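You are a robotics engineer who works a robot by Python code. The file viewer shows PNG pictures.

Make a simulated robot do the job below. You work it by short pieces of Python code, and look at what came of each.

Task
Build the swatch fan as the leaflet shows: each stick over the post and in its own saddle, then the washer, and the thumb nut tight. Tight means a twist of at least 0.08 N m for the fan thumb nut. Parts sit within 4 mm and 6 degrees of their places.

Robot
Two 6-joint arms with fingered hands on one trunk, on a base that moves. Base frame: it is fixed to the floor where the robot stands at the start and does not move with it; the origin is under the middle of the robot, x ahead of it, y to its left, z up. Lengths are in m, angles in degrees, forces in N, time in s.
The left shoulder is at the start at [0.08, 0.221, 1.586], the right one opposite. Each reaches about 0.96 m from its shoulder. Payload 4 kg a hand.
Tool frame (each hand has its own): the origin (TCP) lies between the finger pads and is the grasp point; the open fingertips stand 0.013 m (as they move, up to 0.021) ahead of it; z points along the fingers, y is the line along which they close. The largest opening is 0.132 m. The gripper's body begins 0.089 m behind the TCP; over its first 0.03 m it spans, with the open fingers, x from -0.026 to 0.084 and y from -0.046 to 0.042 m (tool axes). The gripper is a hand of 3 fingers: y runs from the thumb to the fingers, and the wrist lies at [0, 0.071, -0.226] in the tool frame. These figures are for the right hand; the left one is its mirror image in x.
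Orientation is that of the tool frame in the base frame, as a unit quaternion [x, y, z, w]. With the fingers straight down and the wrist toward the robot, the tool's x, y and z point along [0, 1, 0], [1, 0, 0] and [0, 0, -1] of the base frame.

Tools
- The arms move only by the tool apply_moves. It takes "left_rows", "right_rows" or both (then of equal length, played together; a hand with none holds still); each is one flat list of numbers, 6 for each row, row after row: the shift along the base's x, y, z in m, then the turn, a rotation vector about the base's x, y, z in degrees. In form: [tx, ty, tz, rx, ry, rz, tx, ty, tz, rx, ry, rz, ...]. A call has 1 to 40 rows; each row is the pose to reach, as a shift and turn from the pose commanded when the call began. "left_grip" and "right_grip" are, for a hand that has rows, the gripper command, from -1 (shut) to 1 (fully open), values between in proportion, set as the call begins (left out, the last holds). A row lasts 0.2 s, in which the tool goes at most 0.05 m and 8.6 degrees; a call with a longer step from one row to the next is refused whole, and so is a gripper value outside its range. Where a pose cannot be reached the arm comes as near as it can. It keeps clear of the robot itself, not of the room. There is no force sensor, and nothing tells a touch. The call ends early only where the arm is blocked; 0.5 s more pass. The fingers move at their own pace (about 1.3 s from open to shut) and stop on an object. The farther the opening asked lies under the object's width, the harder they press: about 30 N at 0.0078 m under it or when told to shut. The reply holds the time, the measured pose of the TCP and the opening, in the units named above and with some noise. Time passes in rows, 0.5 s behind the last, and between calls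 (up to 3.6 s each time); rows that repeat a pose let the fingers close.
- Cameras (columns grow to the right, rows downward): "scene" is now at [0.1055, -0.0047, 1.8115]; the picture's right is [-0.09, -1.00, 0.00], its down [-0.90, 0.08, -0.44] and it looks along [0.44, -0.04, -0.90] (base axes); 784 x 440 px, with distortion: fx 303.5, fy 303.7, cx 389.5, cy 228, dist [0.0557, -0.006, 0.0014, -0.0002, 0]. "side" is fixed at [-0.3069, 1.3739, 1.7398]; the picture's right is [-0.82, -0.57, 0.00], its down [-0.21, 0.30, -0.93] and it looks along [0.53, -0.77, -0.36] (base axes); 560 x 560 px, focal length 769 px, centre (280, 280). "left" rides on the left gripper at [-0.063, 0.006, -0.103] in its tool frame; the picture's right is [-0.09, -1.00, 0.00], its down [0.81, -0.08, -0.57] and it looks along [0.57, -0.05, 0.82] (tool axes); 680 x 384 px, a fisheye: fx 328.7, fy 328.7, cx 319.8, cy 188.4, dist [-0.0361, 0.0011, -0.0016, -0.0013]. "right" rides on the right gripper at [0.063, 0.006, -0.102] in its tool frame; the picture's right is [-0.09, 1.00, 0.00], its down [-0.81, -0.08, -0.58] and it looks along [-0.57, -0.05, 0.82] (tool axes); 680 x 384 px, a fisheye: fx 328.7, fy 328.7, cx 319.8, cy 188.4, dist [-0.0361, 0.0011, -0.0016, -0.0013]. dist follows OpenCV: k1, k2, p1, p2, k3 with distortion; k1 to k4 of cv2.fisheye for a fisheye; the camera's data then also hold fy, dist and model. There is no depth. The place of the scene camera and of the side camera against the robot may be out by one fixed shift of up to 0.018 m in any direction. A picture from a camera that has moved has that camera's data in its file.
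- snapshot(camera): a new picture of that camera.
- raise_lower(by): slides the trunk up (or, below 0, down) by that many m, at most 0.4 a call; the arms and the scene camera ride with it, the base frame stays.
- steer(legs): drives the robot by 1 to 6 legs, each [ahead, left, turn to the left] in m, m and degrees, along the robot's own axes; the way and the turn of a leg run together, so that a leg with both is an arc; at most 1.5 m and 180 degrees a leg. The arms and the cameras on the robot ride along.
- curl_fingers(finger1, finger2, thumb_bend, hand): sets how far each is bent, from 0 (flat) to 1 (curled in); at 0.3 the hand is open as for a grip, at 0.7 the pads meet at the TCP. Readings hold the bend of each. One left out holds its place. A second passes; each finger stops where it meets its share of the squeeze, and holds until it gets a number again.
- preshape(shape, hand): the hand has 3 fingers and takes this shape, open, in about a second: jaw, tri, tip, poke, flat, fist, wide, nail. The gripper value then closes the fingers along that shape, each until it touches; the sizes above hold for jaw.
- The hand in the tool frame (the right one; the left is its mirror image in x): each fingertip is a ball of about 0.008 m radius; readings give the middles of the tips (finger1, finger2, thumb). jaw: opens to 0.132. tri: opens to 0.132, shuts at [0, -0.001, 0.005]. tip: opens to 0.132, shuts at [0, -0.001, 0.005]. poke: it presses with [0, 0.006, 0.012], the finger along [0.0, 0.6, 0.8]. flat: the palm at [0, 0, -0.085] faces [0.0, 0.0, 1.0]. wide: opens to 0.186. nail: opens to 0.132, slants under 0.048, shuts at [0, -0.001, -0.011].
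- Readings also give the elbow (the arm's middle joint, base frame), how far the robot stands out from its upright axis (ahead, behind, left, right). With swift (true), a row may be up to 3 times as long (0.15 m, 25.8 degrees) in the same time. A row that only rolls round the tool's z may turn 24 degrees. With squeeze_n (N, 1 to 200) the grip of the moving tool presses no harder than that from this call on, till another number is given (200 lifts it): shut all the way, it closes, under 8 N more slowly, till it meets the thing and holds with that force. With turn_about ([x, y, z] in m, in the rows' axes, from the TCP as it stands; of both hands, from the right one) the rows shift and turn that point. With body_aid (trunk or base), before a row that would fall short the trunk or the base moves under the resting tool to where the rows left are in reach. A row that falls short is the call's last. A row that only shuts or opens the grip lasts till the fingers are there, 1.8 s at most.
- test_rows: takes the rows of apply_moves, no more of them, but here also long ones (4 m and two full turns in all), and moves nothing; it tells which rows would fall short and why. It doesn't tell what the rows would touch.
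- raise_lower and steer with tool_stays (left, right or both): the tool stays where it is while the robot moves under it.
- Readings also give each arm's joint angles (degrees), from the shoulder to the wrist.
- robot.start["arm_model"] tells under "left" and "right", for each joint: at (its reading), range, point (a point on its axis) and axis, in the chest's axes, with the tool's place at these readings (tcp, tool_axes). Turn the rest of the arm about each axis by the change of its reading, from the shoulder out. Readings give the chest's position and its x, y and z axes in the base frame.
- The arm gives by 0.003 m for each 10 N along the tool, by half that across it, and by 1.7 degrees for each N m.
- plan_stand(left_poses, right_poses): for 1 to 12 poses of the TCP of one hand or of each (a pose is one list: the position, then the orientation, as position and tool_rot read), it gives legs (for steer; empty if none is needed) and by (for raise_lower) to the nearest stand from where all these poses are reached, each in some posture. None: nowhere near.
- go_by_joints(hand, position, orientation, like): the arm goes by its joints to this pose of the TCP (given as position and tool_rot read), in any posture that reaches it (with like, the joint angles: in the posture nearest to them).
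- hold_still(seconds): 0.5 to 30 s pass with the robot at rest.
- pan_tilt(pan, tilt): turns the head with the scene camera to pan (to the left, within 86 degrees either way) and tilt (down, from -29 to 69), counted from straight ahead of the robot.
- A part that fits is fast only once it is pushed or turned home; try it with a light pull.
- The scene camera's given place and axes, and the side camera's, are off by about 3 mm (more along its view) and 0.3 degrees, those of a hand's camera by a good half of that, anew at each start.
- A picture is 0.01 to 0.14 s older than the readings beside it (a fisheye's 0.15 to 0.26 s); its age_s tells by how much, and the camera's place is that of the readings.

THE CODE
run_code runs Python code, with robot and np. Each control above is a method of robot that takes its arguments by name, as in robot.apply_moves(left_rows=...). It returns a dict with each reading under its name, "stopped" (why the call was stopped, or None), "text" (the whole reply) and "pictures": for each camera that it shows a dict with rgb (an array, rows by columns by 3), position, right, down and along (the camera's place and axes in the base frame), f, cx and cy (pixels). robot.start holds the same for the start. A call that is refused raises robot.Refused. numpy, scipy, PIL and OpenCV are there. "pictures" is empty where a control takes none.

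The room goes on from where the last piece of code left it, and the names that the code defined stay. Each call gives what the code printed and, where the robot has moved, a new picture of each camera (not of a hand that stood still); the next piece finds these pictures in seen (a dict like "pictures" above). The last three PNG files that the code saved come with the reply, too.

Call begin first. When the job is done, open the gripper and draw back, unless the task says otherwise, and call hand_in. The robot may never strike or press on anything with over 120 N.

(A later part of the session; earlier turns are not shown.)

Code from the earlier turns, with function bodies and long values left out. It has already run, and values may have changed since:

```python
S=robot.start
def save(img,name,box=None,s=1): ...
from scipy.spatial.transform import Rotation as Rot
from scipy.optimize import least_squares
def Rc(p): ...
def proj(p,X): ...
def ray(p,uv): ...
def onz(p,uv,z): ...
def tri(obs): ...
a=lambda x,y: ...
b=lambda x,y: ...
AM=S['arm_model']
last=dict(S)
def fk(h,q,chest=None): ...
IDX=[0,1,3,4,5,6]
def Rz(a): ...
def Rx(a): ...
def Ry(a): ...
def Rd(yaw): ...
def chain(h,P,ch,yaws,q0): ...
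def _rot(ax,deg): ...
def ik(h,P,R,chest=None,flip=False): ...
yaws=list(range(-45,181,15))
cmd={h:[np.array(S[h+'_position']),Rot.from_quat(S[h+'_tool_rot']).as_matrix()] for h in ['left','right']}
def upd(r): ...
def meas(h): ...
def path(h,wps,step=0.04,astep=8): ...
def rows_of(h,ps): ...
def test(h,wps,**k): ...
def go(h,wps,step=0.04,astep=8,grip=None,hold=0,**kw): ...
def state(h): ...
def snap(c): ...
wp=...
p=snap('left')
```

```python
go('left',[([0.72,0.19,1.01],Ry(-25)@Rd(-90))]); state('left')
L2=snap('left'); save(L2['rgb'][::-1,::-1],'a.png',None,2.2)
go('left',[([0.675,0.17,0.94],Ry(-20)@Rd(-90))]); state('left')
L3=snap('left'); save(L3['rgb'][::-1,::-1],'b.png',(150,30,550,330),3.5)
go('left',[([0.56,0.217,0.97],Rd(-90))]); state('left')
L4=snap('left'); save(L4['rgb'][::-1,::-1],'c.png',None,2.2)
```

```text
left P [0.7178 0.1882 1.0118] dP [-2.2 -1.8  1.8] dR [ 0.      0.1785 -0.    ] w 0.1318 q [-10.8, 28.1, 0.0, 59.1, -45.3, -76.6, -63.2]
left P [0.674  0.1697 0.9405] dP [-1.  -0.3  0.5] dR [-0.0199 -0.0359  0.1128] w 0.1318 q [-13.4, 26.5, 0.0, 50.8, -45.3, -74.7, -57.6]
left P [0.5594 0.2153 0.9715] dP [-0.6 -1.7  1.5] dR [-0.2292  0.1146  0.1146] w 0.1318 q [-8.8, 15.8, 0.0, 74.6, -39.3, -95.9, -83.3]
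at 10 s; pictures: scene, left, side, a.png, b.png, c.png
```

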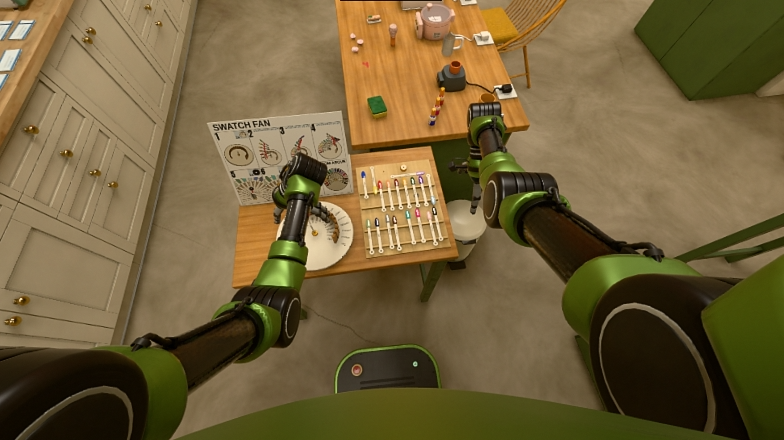

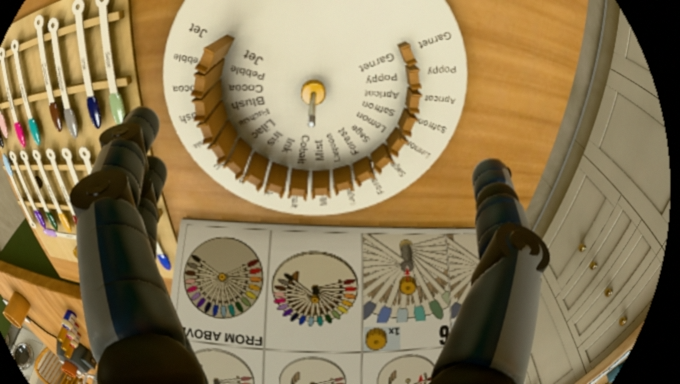

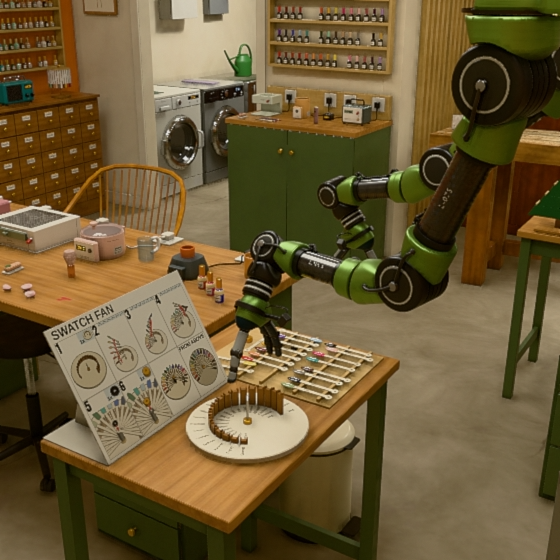

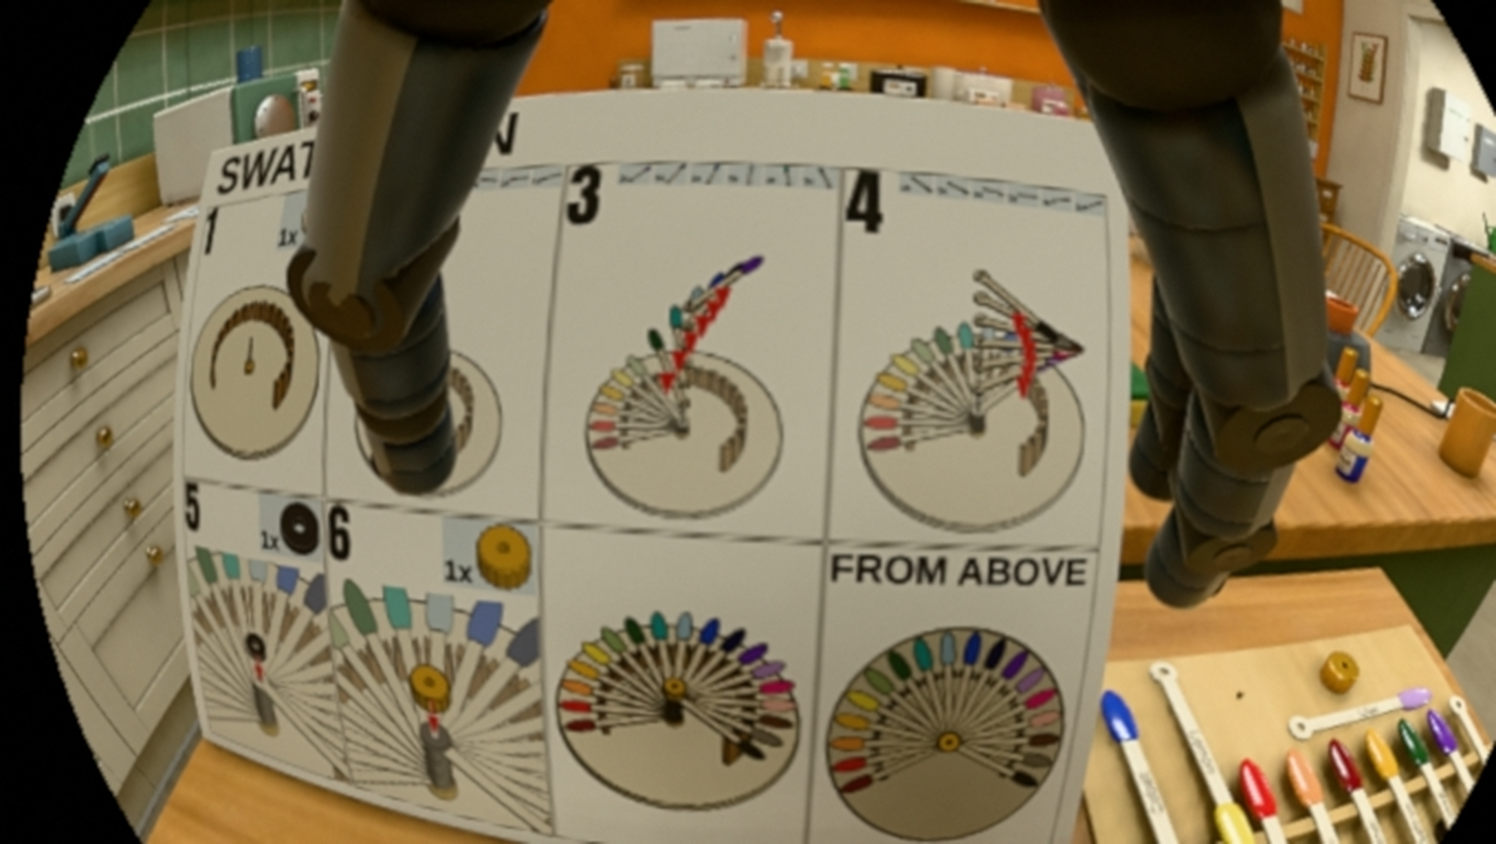

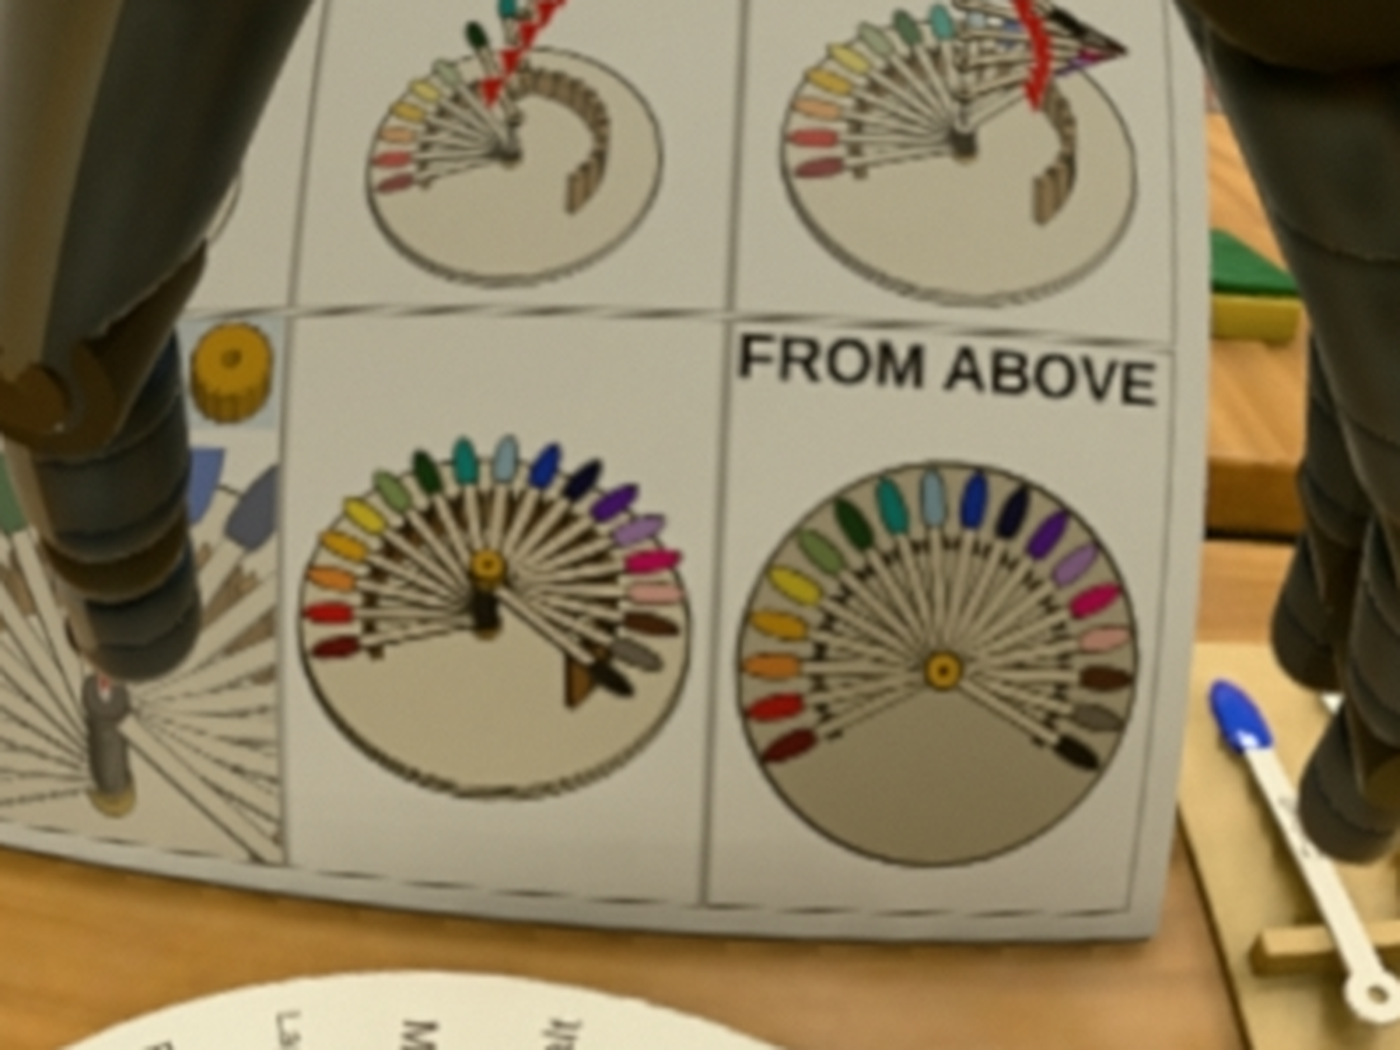

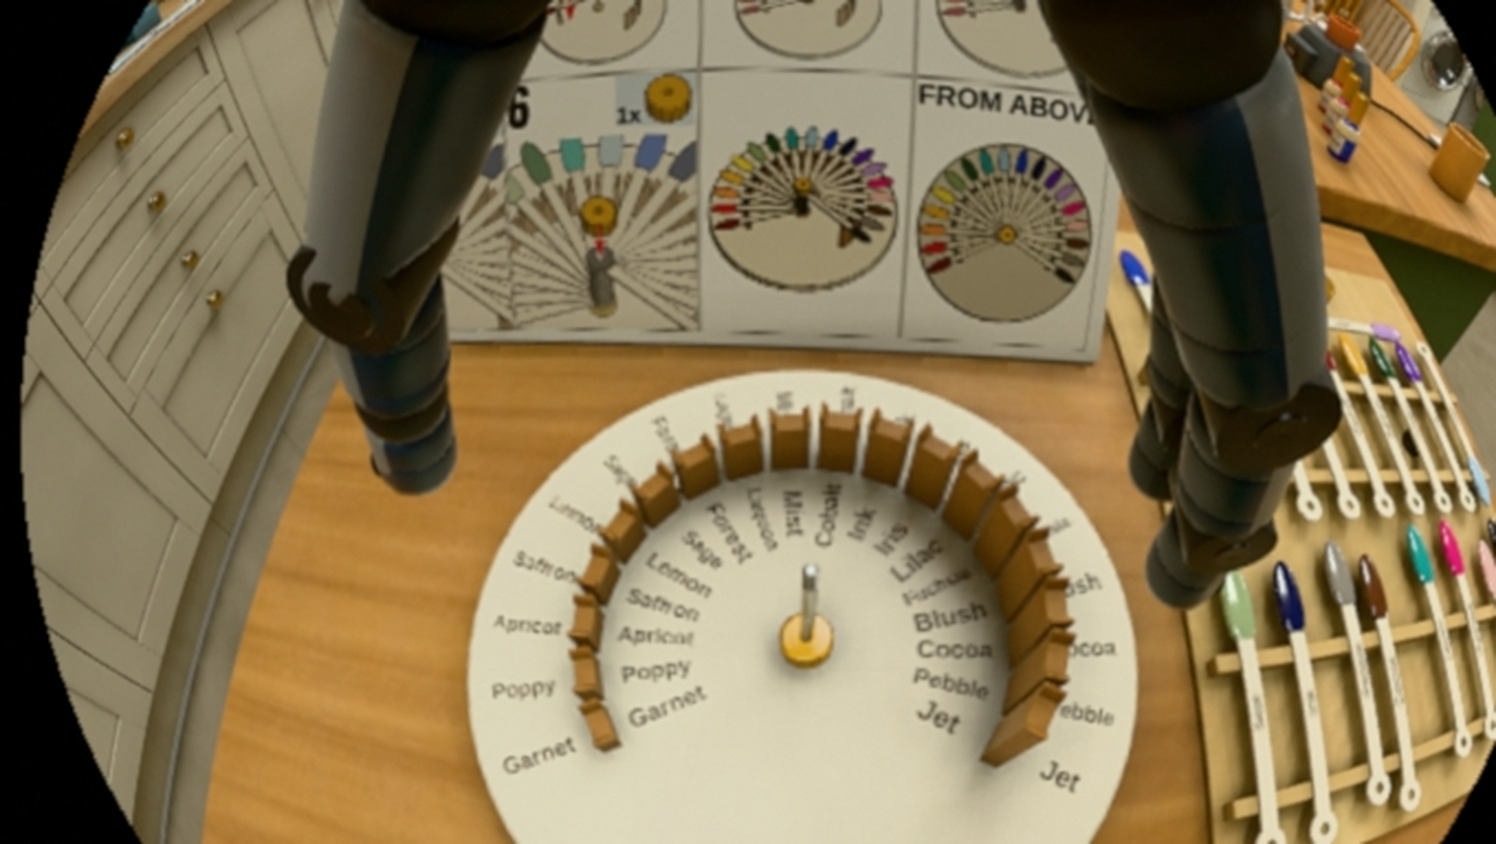

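```python
rs=[robot.snapshot(camera='left') for i in range(8)]
print(rs[0]['text'][:900])
print(np.array([r['pictures']['left']['position'] for r in rs]))
print(np.array([r['left_position'] for r in rs]) if 'left_position' in rs[0] else rs[0].keys())
print(np.array([r['pictures']['left']['along'] for r in rs]))
V=[]
for P,R in [([0.60,0.217,0.93],Rd(-90)),([0.58,0.217,0.925],Ry(-25)@Rd(-90)),([0.58,0.22,0.925],Rd(-150))]:
    go('left',[(P,R)],hold=2); state('left'); V.append(snap('left'))
for p,n in zip(V,'abc'): save(p['rgb'][::-1,::-1],n+'.png',(130,84,580,384),3.3)
```

```text
taken
[[0.4961 0.2113 1.0735]
 [0.4961 0.2113 1.0735]
 [0.4961 0.2113 1.0735]
 [0.4961 0.2113 1.0735]
 [0.4961 0.2113 1.0735]
 [0.4961 0.2113 1.0735]
 [0.4961 0.2113 1.0735]
 [0.4961 0.2113 1.0735]]
dict_keys(['stopped', 'text', 'taken', 'pictures'])
[[ 0.5697  0.0491 -0.8204]
 [ 0.5697  0.0491 -0.8204]
 [ 0.5697  0.0491 -0.8204]
 [ 0.5697  0.0491 -0.8204]
 [ 0.5697  0.0491 -0.8204]
 [ 0.5697  0.0491 -0.8204]
 [ 0.5697  0.0491 -0.8204]
 [ 0.5697  0.0491 -0.8204]]
left P [0.5994 0.2158 0.933 ] dP [-0.6 -1.2  3. ] dR [-0.3438  0.3438  0.2292] w 0.1318 q [-8.1, 24.8, 0.0, 54.3, -39.2, -86.9, -76.7]
left P [0.5787 0.2151 0.9279] dP [-1.3 -1.9  2.9] dR [-0.1366  0.1785  0.087 ] w 0.1318 q [-10.6, 5.6, 0.0, 77.0, -46.1, -73.3, -59.8]
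left P [0.5783 0.219  0.9263] dP [-1.7 -1.   1.3] dR [-0.1412  0.2139 -0.1581] w 0.1318 q [-4.8, 9.3, 0.0, 75.8, -26.7, -53.8, -135.4]
at 15 s; pictures: scene, left, side, a.png, b.png, c.png
```

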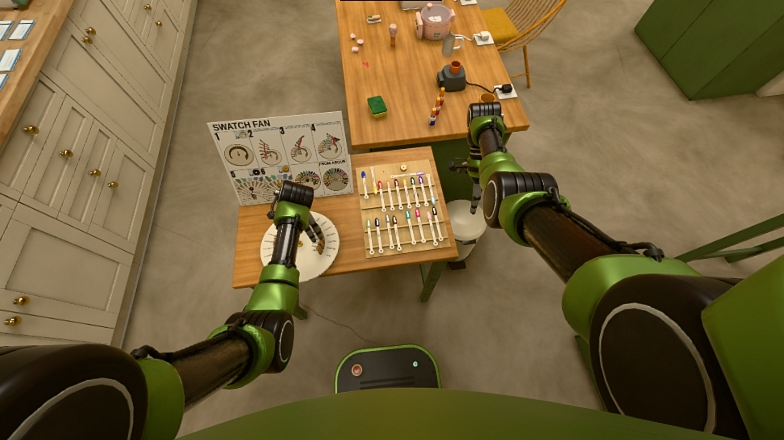

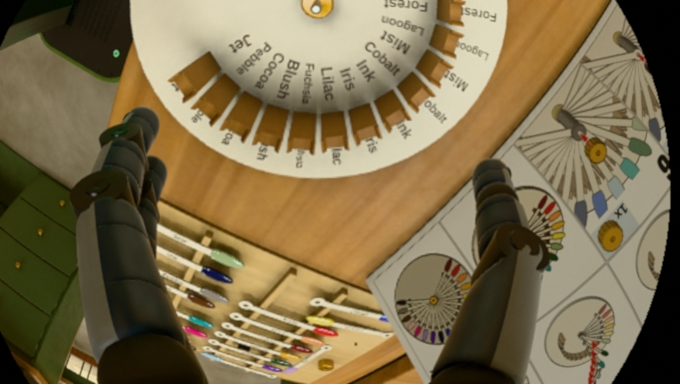

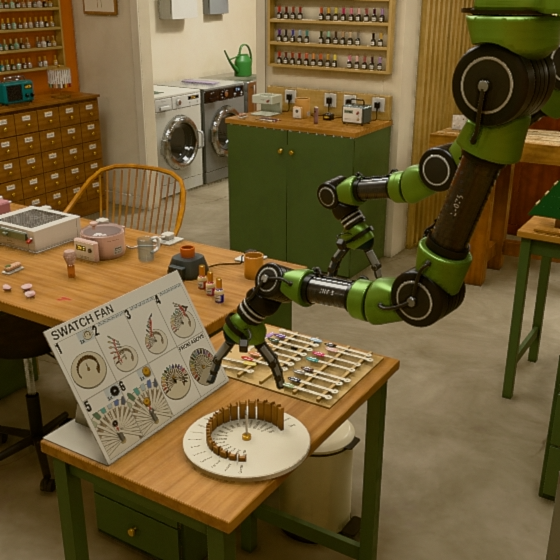

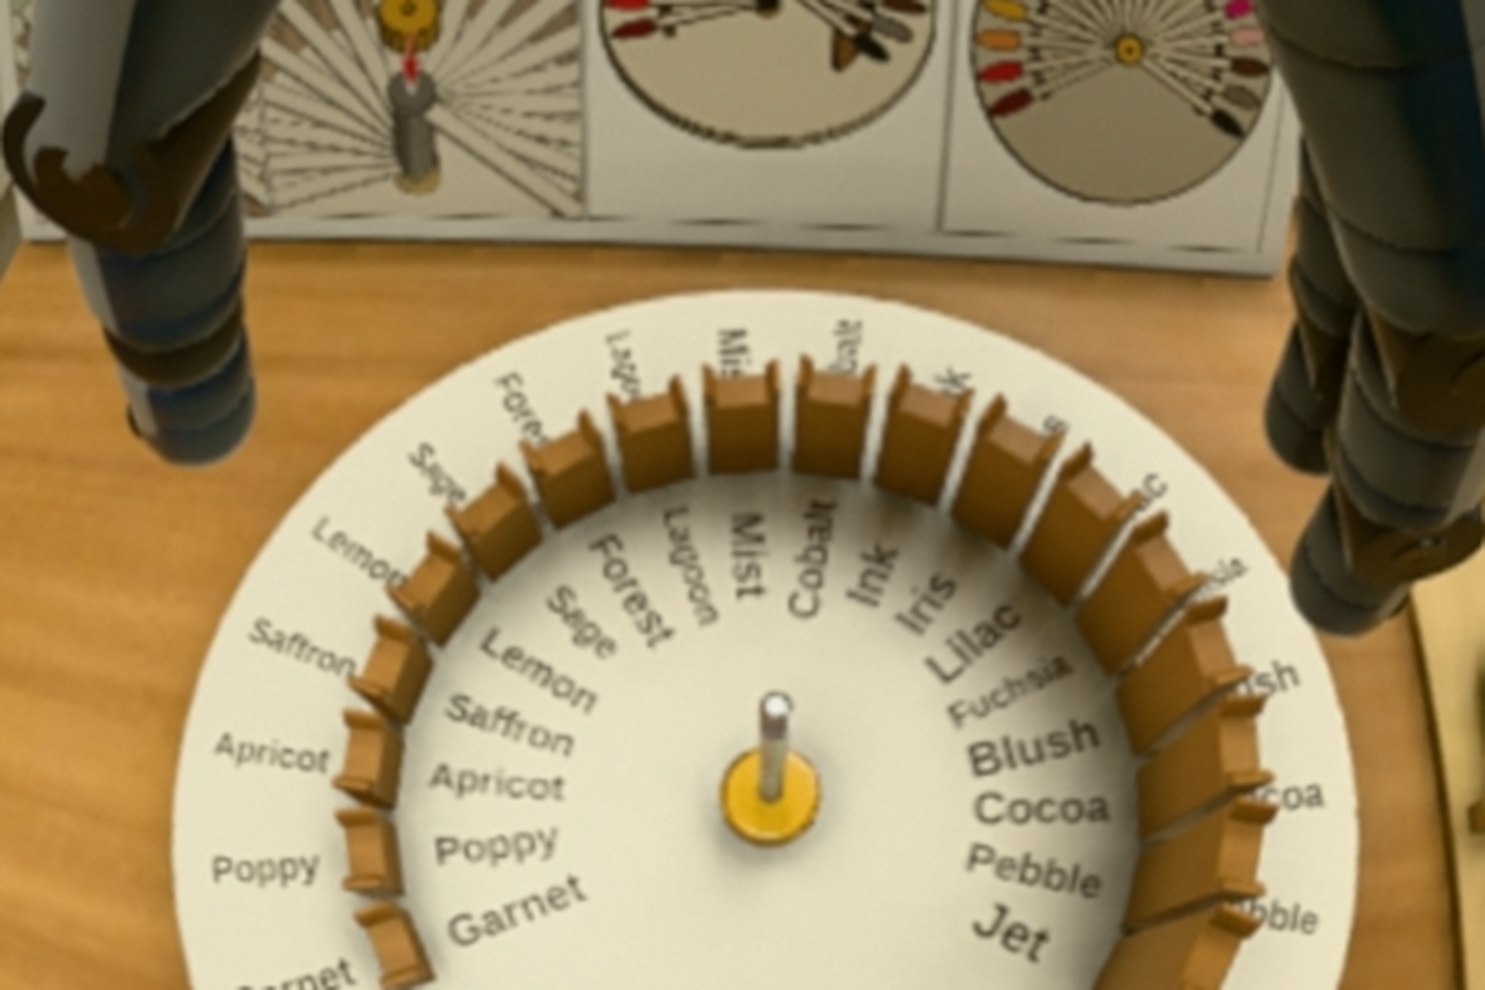

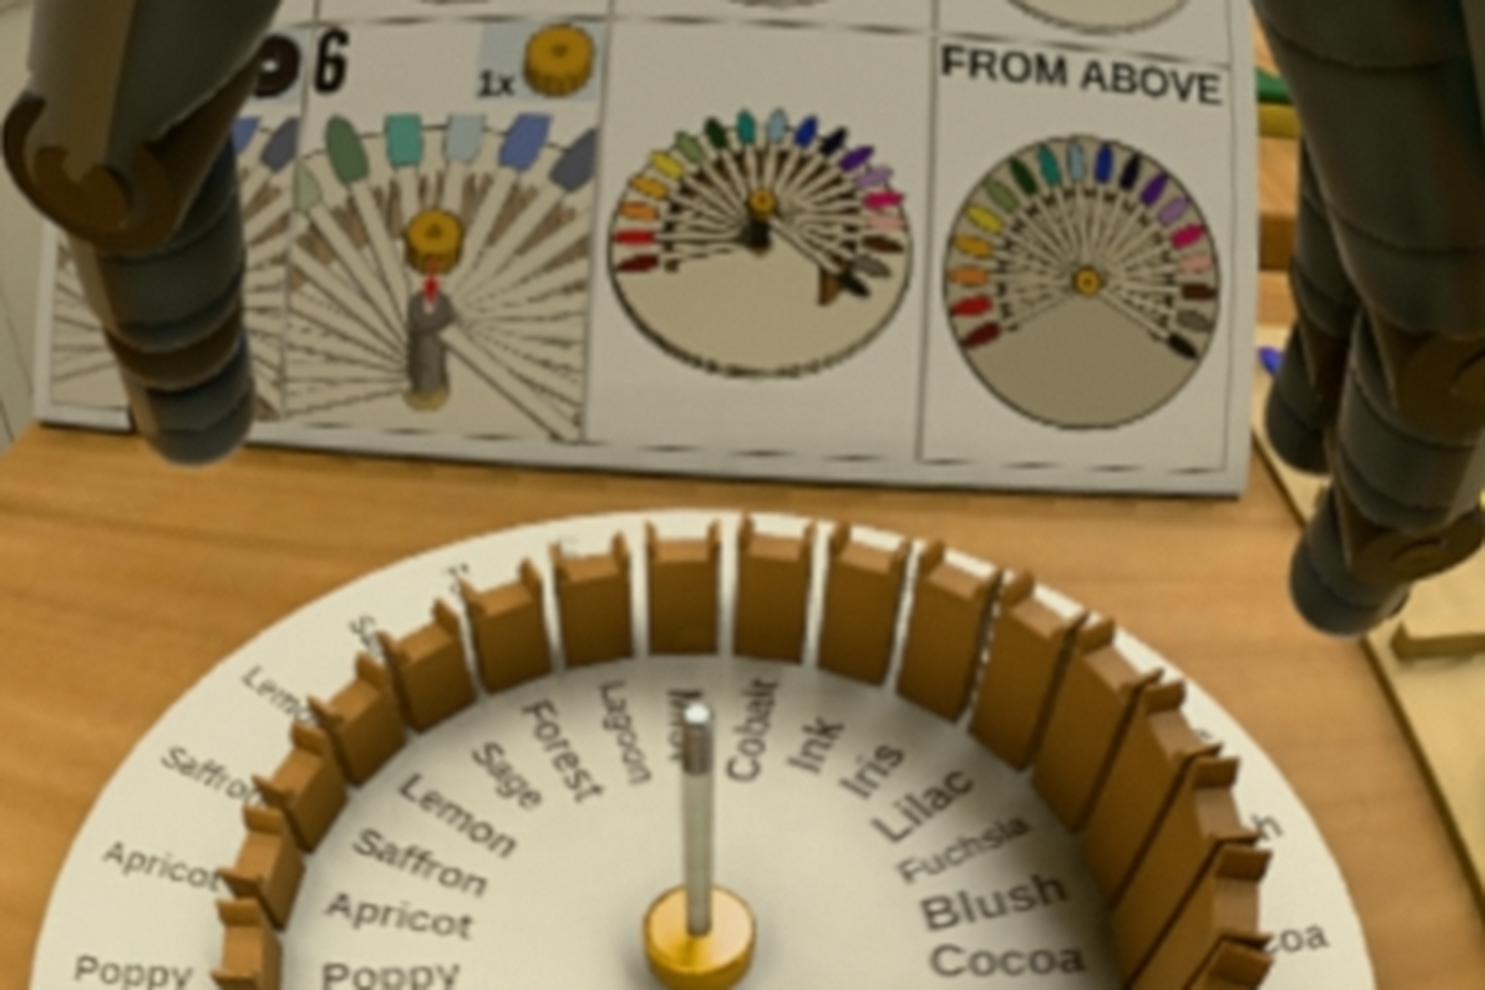

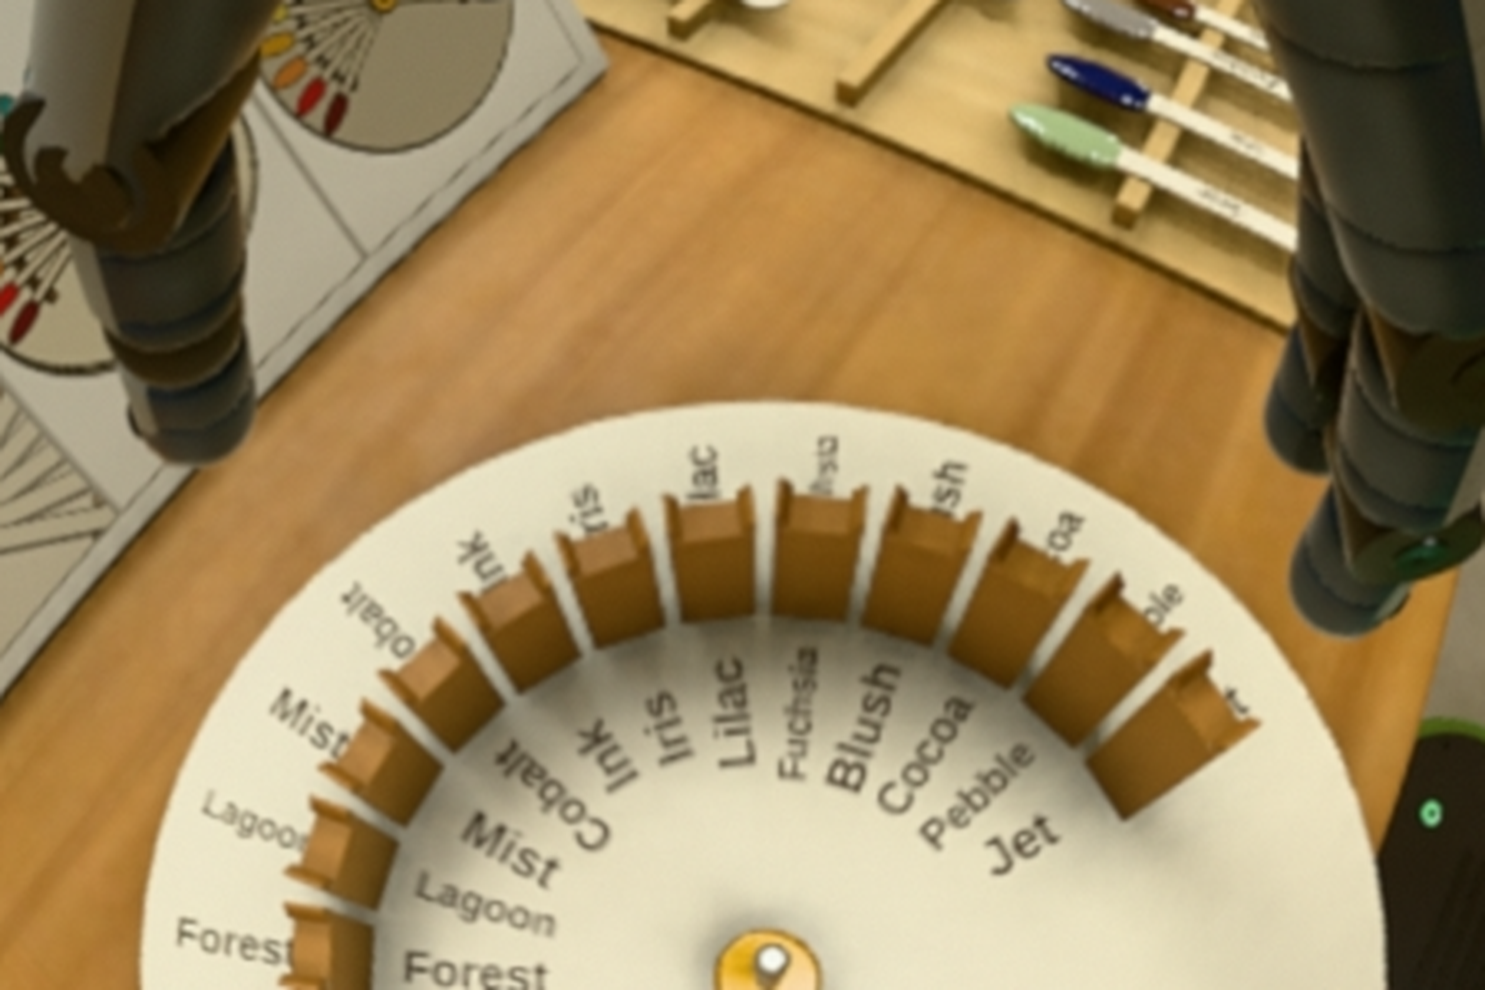

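```python
go('left',[([0.58,0.22,1.0],Rd(-150))]); state('left')
def un(x,y,box=(130,84),s=3.3): return (679-(box[0]+x/s-.5+.5/s),383-(box[1]+y/s-.5+.5/s))
u4=lambda x,y:un(x,y,(0,0),2.2)
print('post top',tri([(V[0],un(776,706)),(V[1],un(698,714)),(L4,u4(811,571))]))
print('post foot',tri([(V[0],un(771,793)),(V[1],un(699,928)),(L4,u4(807,634))]))
print('mist ear',tri([(V[0],un(773,360)),(V[1],un(718,522)),(L4,u4(806,409))]))
print('mist foot',tri([(V[0],un(779,470)),(V[1],un(718,653)),(L4,u4(808,467))]))
print('cocoa ear',tri([(V[0],un(1274,778)),(V[1],un(1272,942)),(L4,u4(1074,632))]))
sc2=snap('scene'); sd2=snap('side')
save(sc2['rgb'],'a.png',(195,100,475,300),5); save(sd2['rgb'],'b.png',(30,260,420,500),3)
```

```text
left P [0.5783 0.2187 1.0008] dP [-1.7 -1.3  0.8] dR [-0.1412  0.2139 -0.1581] w 0.1318 q [-4.7, 8.2, 0.0, 89.7, -23.5, -65.3, -141.6]
post top (array([0.5826, 0.2162, 0.8753]), [array([ 8. , -1.7]), array([-16.5,   1.2]), array([6. , 0.1])])
post foot (array([0.5834, 0.2159, 0.8111]), [array([ 5.9, -0.6]), array([-12.9,   1.5]), array([ 4.9, -0.9])])
mist ear (array([0.6674, 0.2234, 0.8435]), [array([ 5.2, -2.8]), array([-9.4,  0.4]), array([3.7, 1.7])])
mist foot (array([0.6613, 0.2213, 0.8083]), [array([ 5.4, -1.6]), array([-9.7,  0.6]), array([3.6, 0.6])])
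cocoa ear (array([0.5985, 0.0898, 0.7814]), [array([5.8, 0.7]), array([-2.3,  3.2]), array([-2.9, -2.9])])
at 16 s; pictures: scene, left, side, a.png, b.png
```

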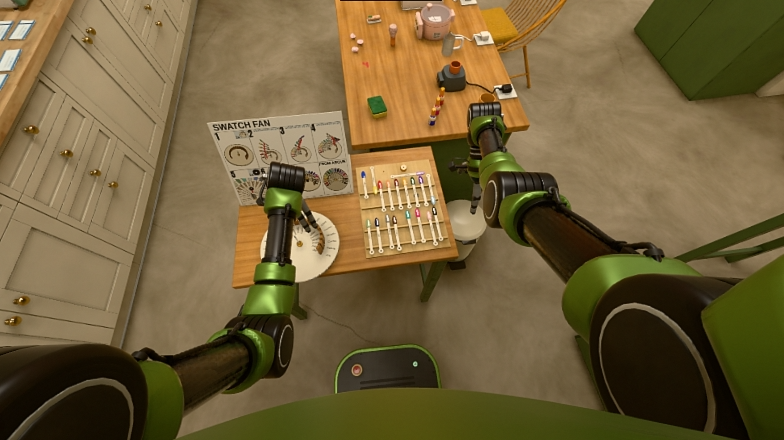

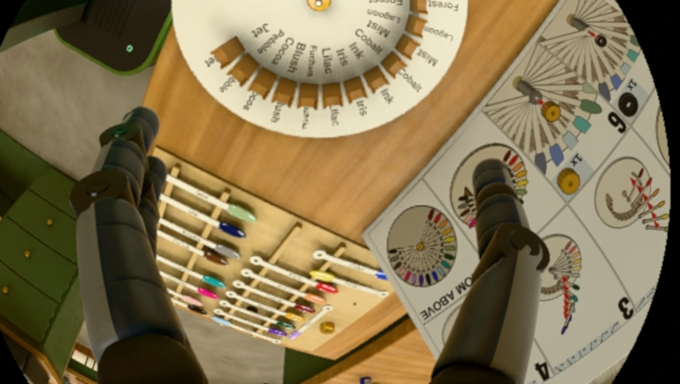

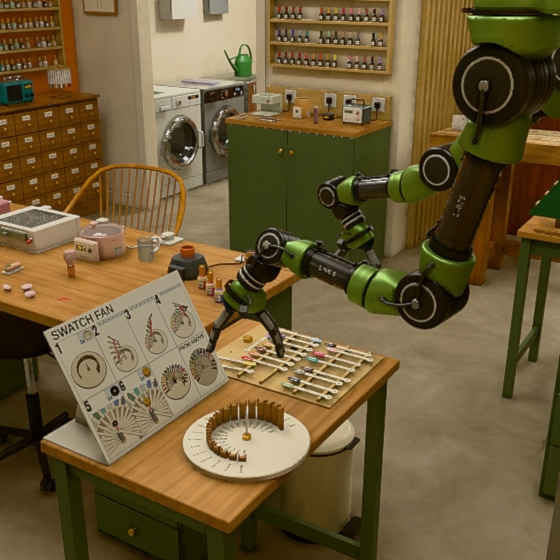

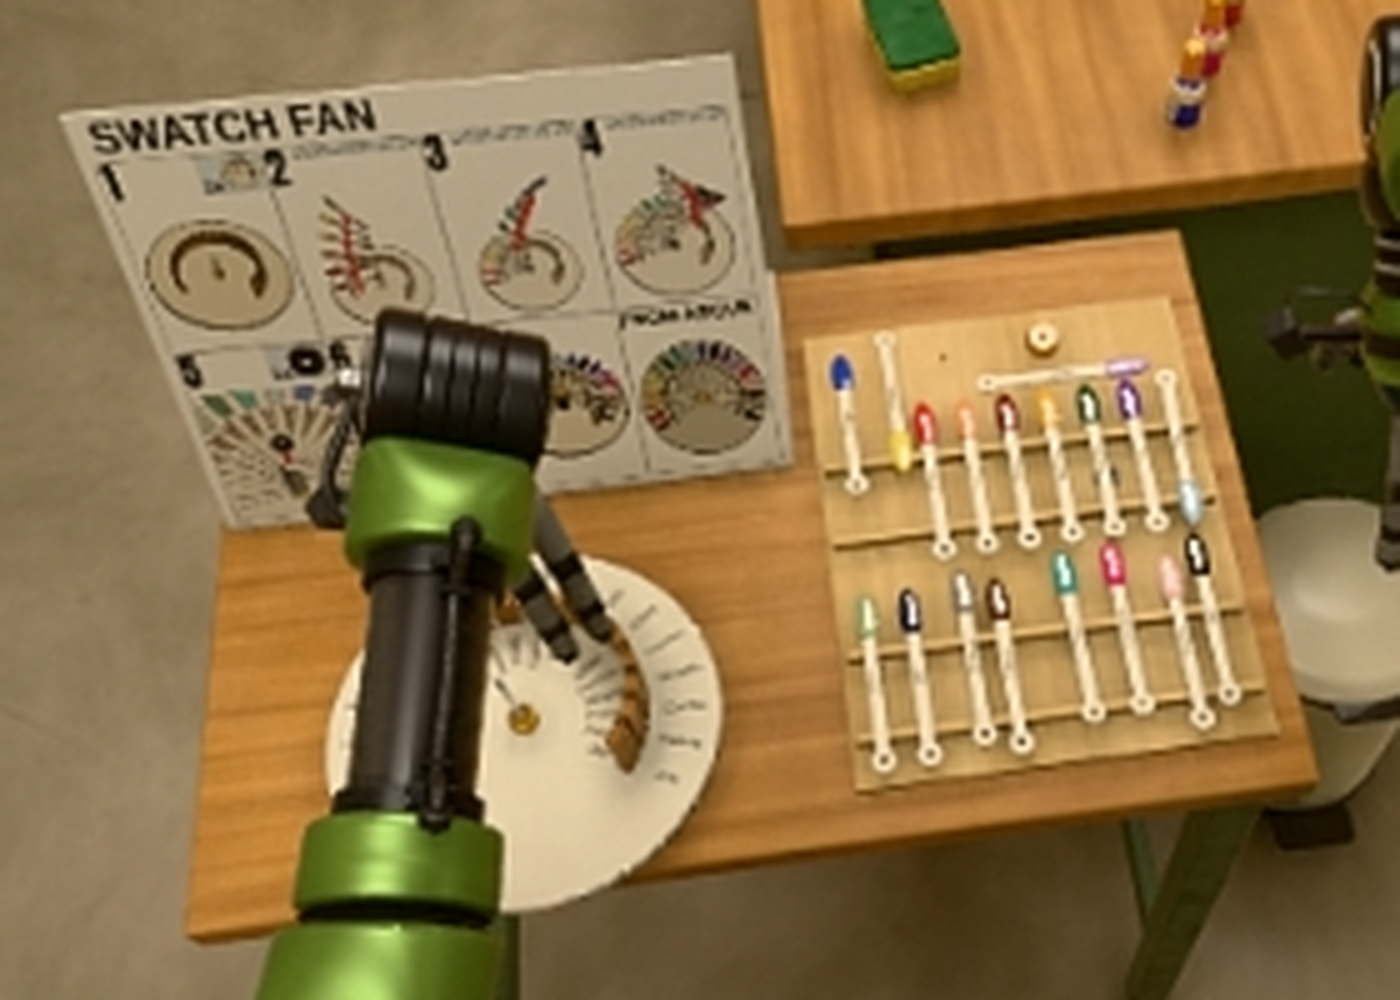

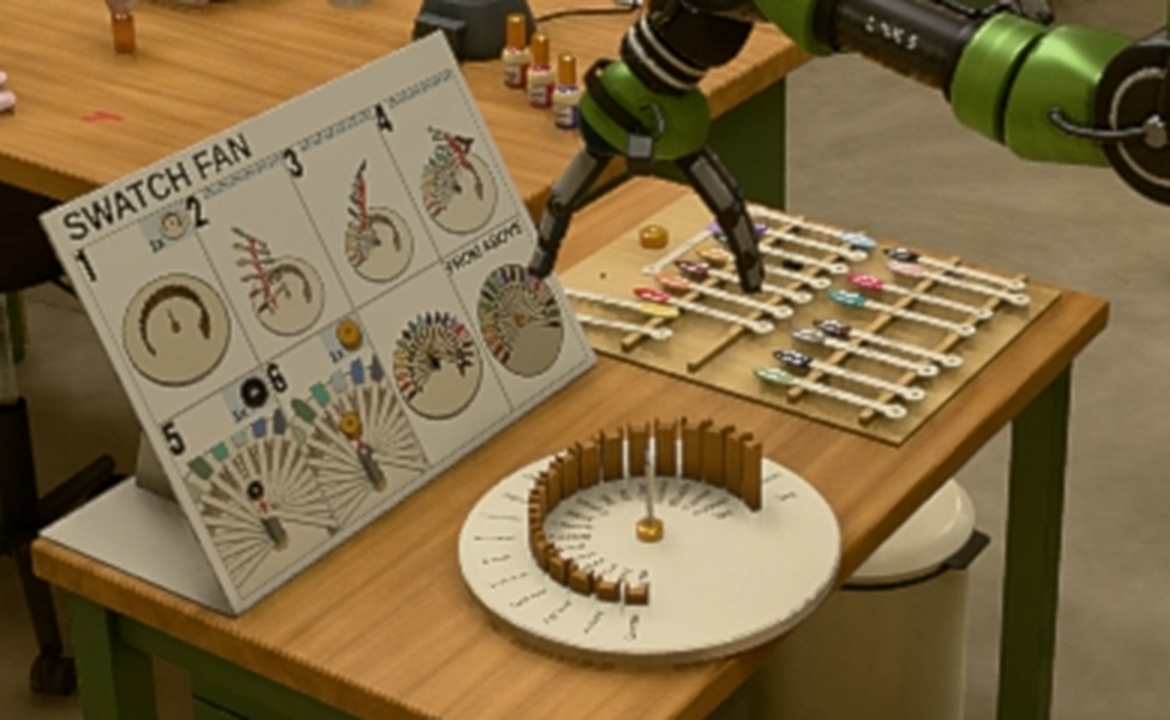

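```python
print('now',tri([(sc2,a(523,719)),(sd2,b(649,527))]))
print('top now',tri([(sc2,a(497,681)),(sd2,b(652,425))]))
for n,p,uv in [('L4',L4,u4(807,634)),('V0',V[0],un(771,793)),('V1',V[1],un(699,928)),('V2',V[2],un(768,975))]:
    print(n,onz(p,uv,0.845),onz(p,uv,0.835))
print('post top',tri([(V[0],un(776,706)),(L4,u4(811,571))]))
print('post foot',tri([(V[0],un(771,793)),(L4,u4(807,634))]))
print('mist foot',tri([(V[0],un(779,470)),(L4,u4(808,467))]))
print('leaf corner',tri([(V[0],un(1272,275)),(V[1],un(1238,497)),(L4,u4(1095,362)),(V[2],un(606,72))]))
# jet top height from side+scene
print('jet top',tri([(sc2,a(632,742)),(sd2,b(752,440))]))
print('jet foot',tri([(sc2,a(627,771)),(sd2,b(757,510))]))
```

```text
now (array([0.5457, 0.2677, 0.8493]), [array([-0.4, -1. ]), array([1.5, 1. ])])
top now (array([0.5409, 0.2641, 0.9288]), [array([-0.9, -2. ]), array([2.8, 1.9])])
L4 [[0.5731 0.2119 0.845 ]] [[0.5765 0.2119 0.835 ]]
V0 [[0.5767 0.2119 0.845 ]] [[0.5789 0.2119 0.835 ]]
V1 [[0.5619 0.2214 0.845 ]] [[0.5676 0.2221 0.835 ]]
V2 [[0.5439 0.263  0.845 ]] [[0.5441 0.2625 0.835 ]]
post top (array([0.5862, 0.2124, 0.8678]), [array([ 0., -0.]), array([ 0., -0.])])
post foot (array([0.5835, 0.212 , 0.8143]), [array([-0., -0.]), array([ 0., -0.])])
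mist foot (array([0.686 , 0.2186, 0.768 ]), [array([0.3, 0. ]), array([-0.2, -0. ])])
leaf corner (array([0.7394, 0.0749, 0.8076]), [array([-0.6, -2. ]), array([-0.1, -0.3]), array([0.9, 0.7]), array([0.7, 1.1])])
jet top (array([0.5091, 0.1867, 0.8901]), [array([-1. , -2.3]), array([3.3, 2. ])])
jet foot (array([0.5027, 0.1975, 0.843 ]), [array([-0.3, -0.8]), array([1.2, 0.7])])
at 16 s; pictures: none, as the robot has not moved
```

```python
go('left',[([0.52,0.30,1.0],Rd(-110))])
s0=snap('side'); upd(robot.hold_still(seconds=5)); s1=snap('side')
d=np.abs(s0['rgb'].astype(int)-s1['rgb'])[380:490,170:320].max(2); print('diff',d.max(),(d>40).sum())
wp=[([0.64,-0.30,0.985],Rd(0)),([0.64,-0.28,0.985],Rd(60)),([0.60,-0.2,0.985],Rd(90)),([0.55,-0.1,0.97],Rd(90))]
for P,R in path('right',wp): print(ik('right',P,R)[1].round(1),end=' ')
test('right',wp)
```

```text
diff 18 0
-51.7 -51.5 -51.3 -51.0 -50.6 10.1 14.7 15.1 16.6 16.1 16.8 18.1 19.9 17.3 15.0 12.9 right hand would fall short: row 1, 2, 3, 4, 5 (row 1: the arm is stretched; short by 0.017 m and 0.0 degrees; another posture of the arm reaches the last pose; with body_aid the robot looks for a place from which the rows are in reach)
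right fingertips at the last pose, as now bent (base frame): [[0.536, -0.027, 0.967], [0.56, -0.027, 0.967], [0.549, -0.176, 0.967]]
at 23 s; pictures: scene, left, side
```

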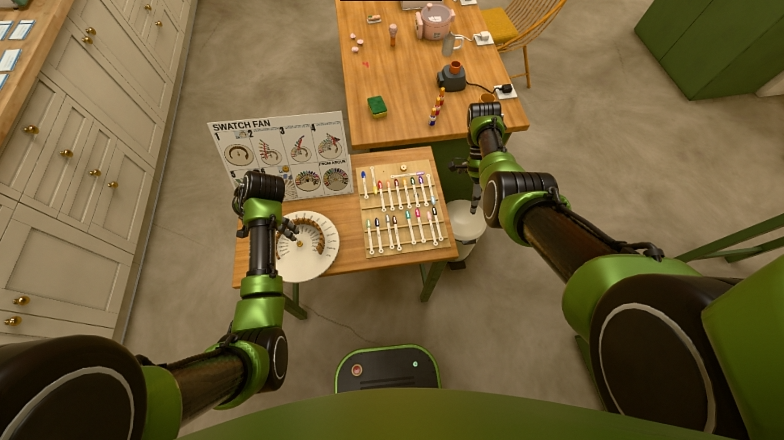

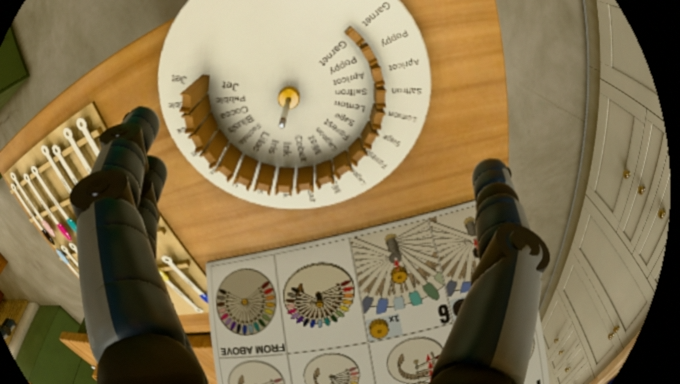

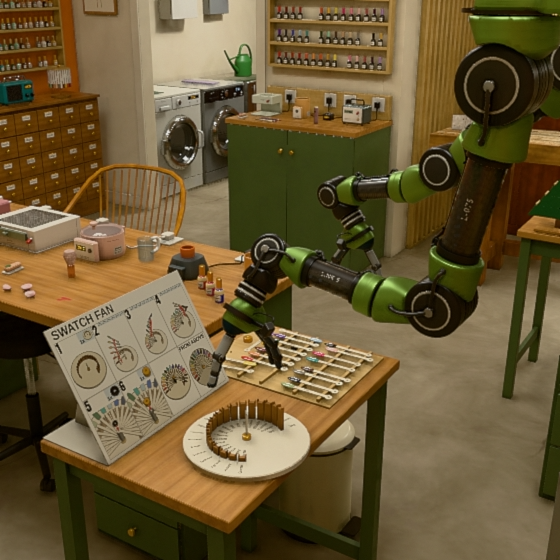

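```python
wp=[([0.612,-0.30,0.975],Rd(0)),([0.615,-0.28,0.975],Rd(60)),([0.60,-0.2,0.975],Rd(90)),([0.55,-0.1,0.96],Rd(90))]
for P,R in path('right',wp): print(ik('right',P,R)[1].round(1),end=' ')
r=test('right',wp)
if 'every row' in r['text']:
    go('right',wp,hold=1); state('right'); T1=snap('right'); save(T1['rgb'][::-1,::-1],'a.png',None,2.2)
```

```text
7.6 6.9 6.5 6.5 7.0 8.0 9.5 11.5 13.9 15.2 16.9 19.0 21.3 18.8 16.4 14.3 every row is in reach
right fingertips at the last pose, as now bent (base frame): [[0.536, -0.027, 0.957], [0.56, -0.027, 0.957], [0.549, -0.176, 0.957]]
right P [ 0.5498 -0.1012  0.9613] dP [-0.2 -1.2  1.3] dR [0.     0.2292 0.2292] w 0.1317 q [-22.1, 20.3, 0.0, 66.3, -37.3, -101.2, -70.8]
at 27 s; pictures: scene, right, side, a.png
```

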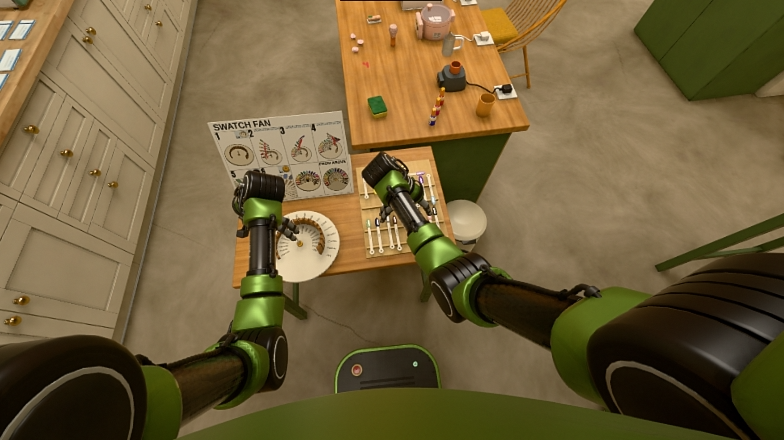

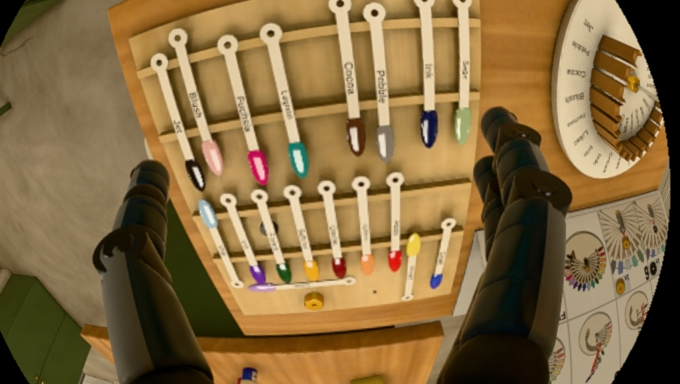

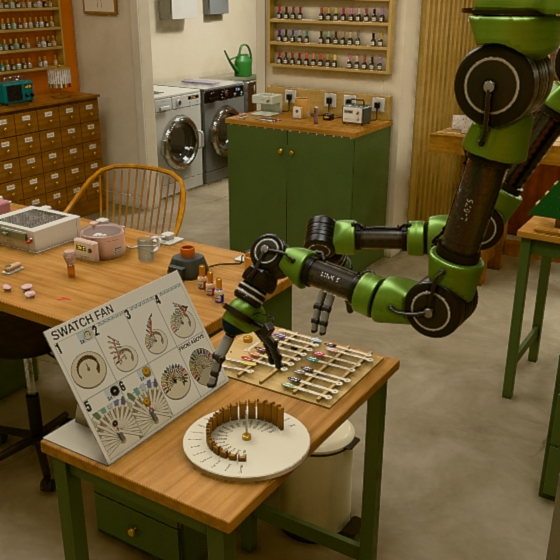

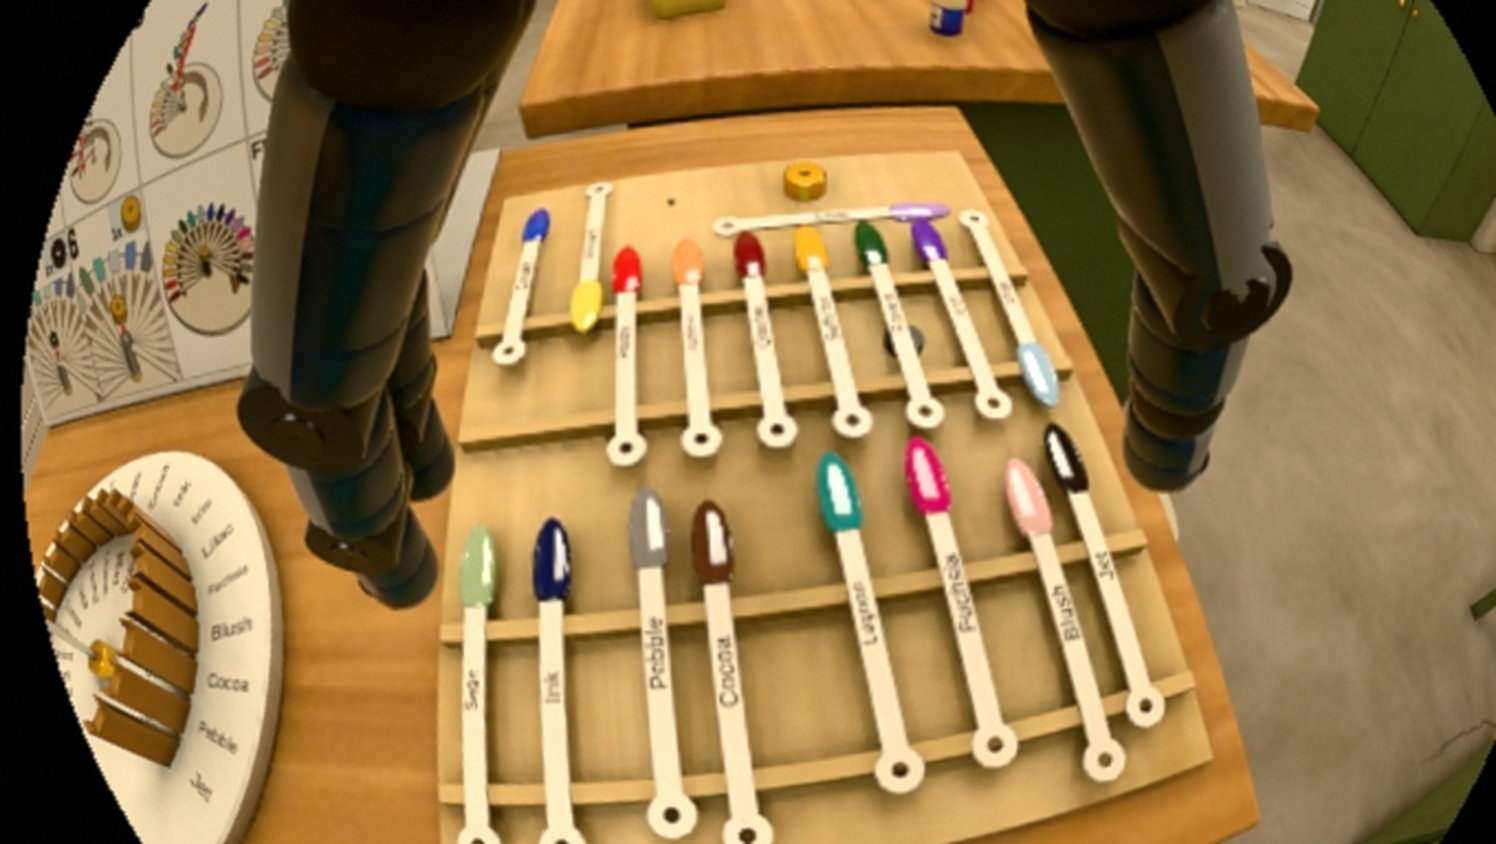

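```python
ims=[]
for shp in ['tip','nail']:
    upd(robot.preshape(shape=shp,hand='right'))
    for g in [-0.4,-0.7,-0.87,-1]:
        go('right',[tuple(cmd['right'])],grip=g,hold=4)
        print(shp,g,last['right_gripper_width'],last['right_bend'],last['right_fingertips'])
        if g in(-0.7,-1): ims.append(snap('right')['rgb'])
save(np.vstack([np.hstack(ims[:2]),np.hstack(ims[2:])]),'a.png',None,1.2)
```

```text
tip -0.4 0.0391 [0.58, 0.58, 0.58] [[0.0119, 0.0268, 0.0048], [-0.0119, 0.0268, 0.0043], [0.0001, -0.0286, 0.0037]]
tip -0.7 0.0196 [0.64, 0.64, 0.63] [[0.0124, 0.0173, 0.0054], [-0.0123, 0.0163, 0.0055], [0.0005, -0.0187, 0.0041]]
tip -0.87 0.0077 [0.67, 0.67, 0.68] [[0.012, 0.0122, 0.0049], [-0.0119, 0.0119, 0.0046], [0.0003, -0.0127, 0.004]]
tip -1 0.0 [0.74, 0.74, 0.75] [[0.0114, -0.0006, 0.0029], [-0.0117, -0.0002, 0.0031], [0.0002, 0.0018, -0.0002]]
nail -0.4 0.0395 [0.62, 0.62, 0.48] [[0.0119, 0.0284, -0.0121], [-0.012, 0.0279, -0.0118], [0.0008, -0.0291, -0.0122]]
nail -0.7 0.0206 [0.7, 0.7, 0.48] [[0.012, 0.0174, -0.0119], [-0.0122, 0.018, -0.0117], [0.0005, -0.0185, -0.0118]]
nail -0.87 0.0087 [0.73, 0.73, 0.55] [[0.0116, 0.0115, -0.0103], [-0.0118, 0.0119, -0.0106], [-0.0005, -0.0141, -0.0117]]
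nail -1 0.0 [0.78, 0.78, 0.63] [[0.0114, 0.0022, -0.0123], [-0.0117, 0.0022, -0.0121], [-0.0004, -0.0016, -0.0157]]
at 45 s; pictures: scene, right, side, a.png
```

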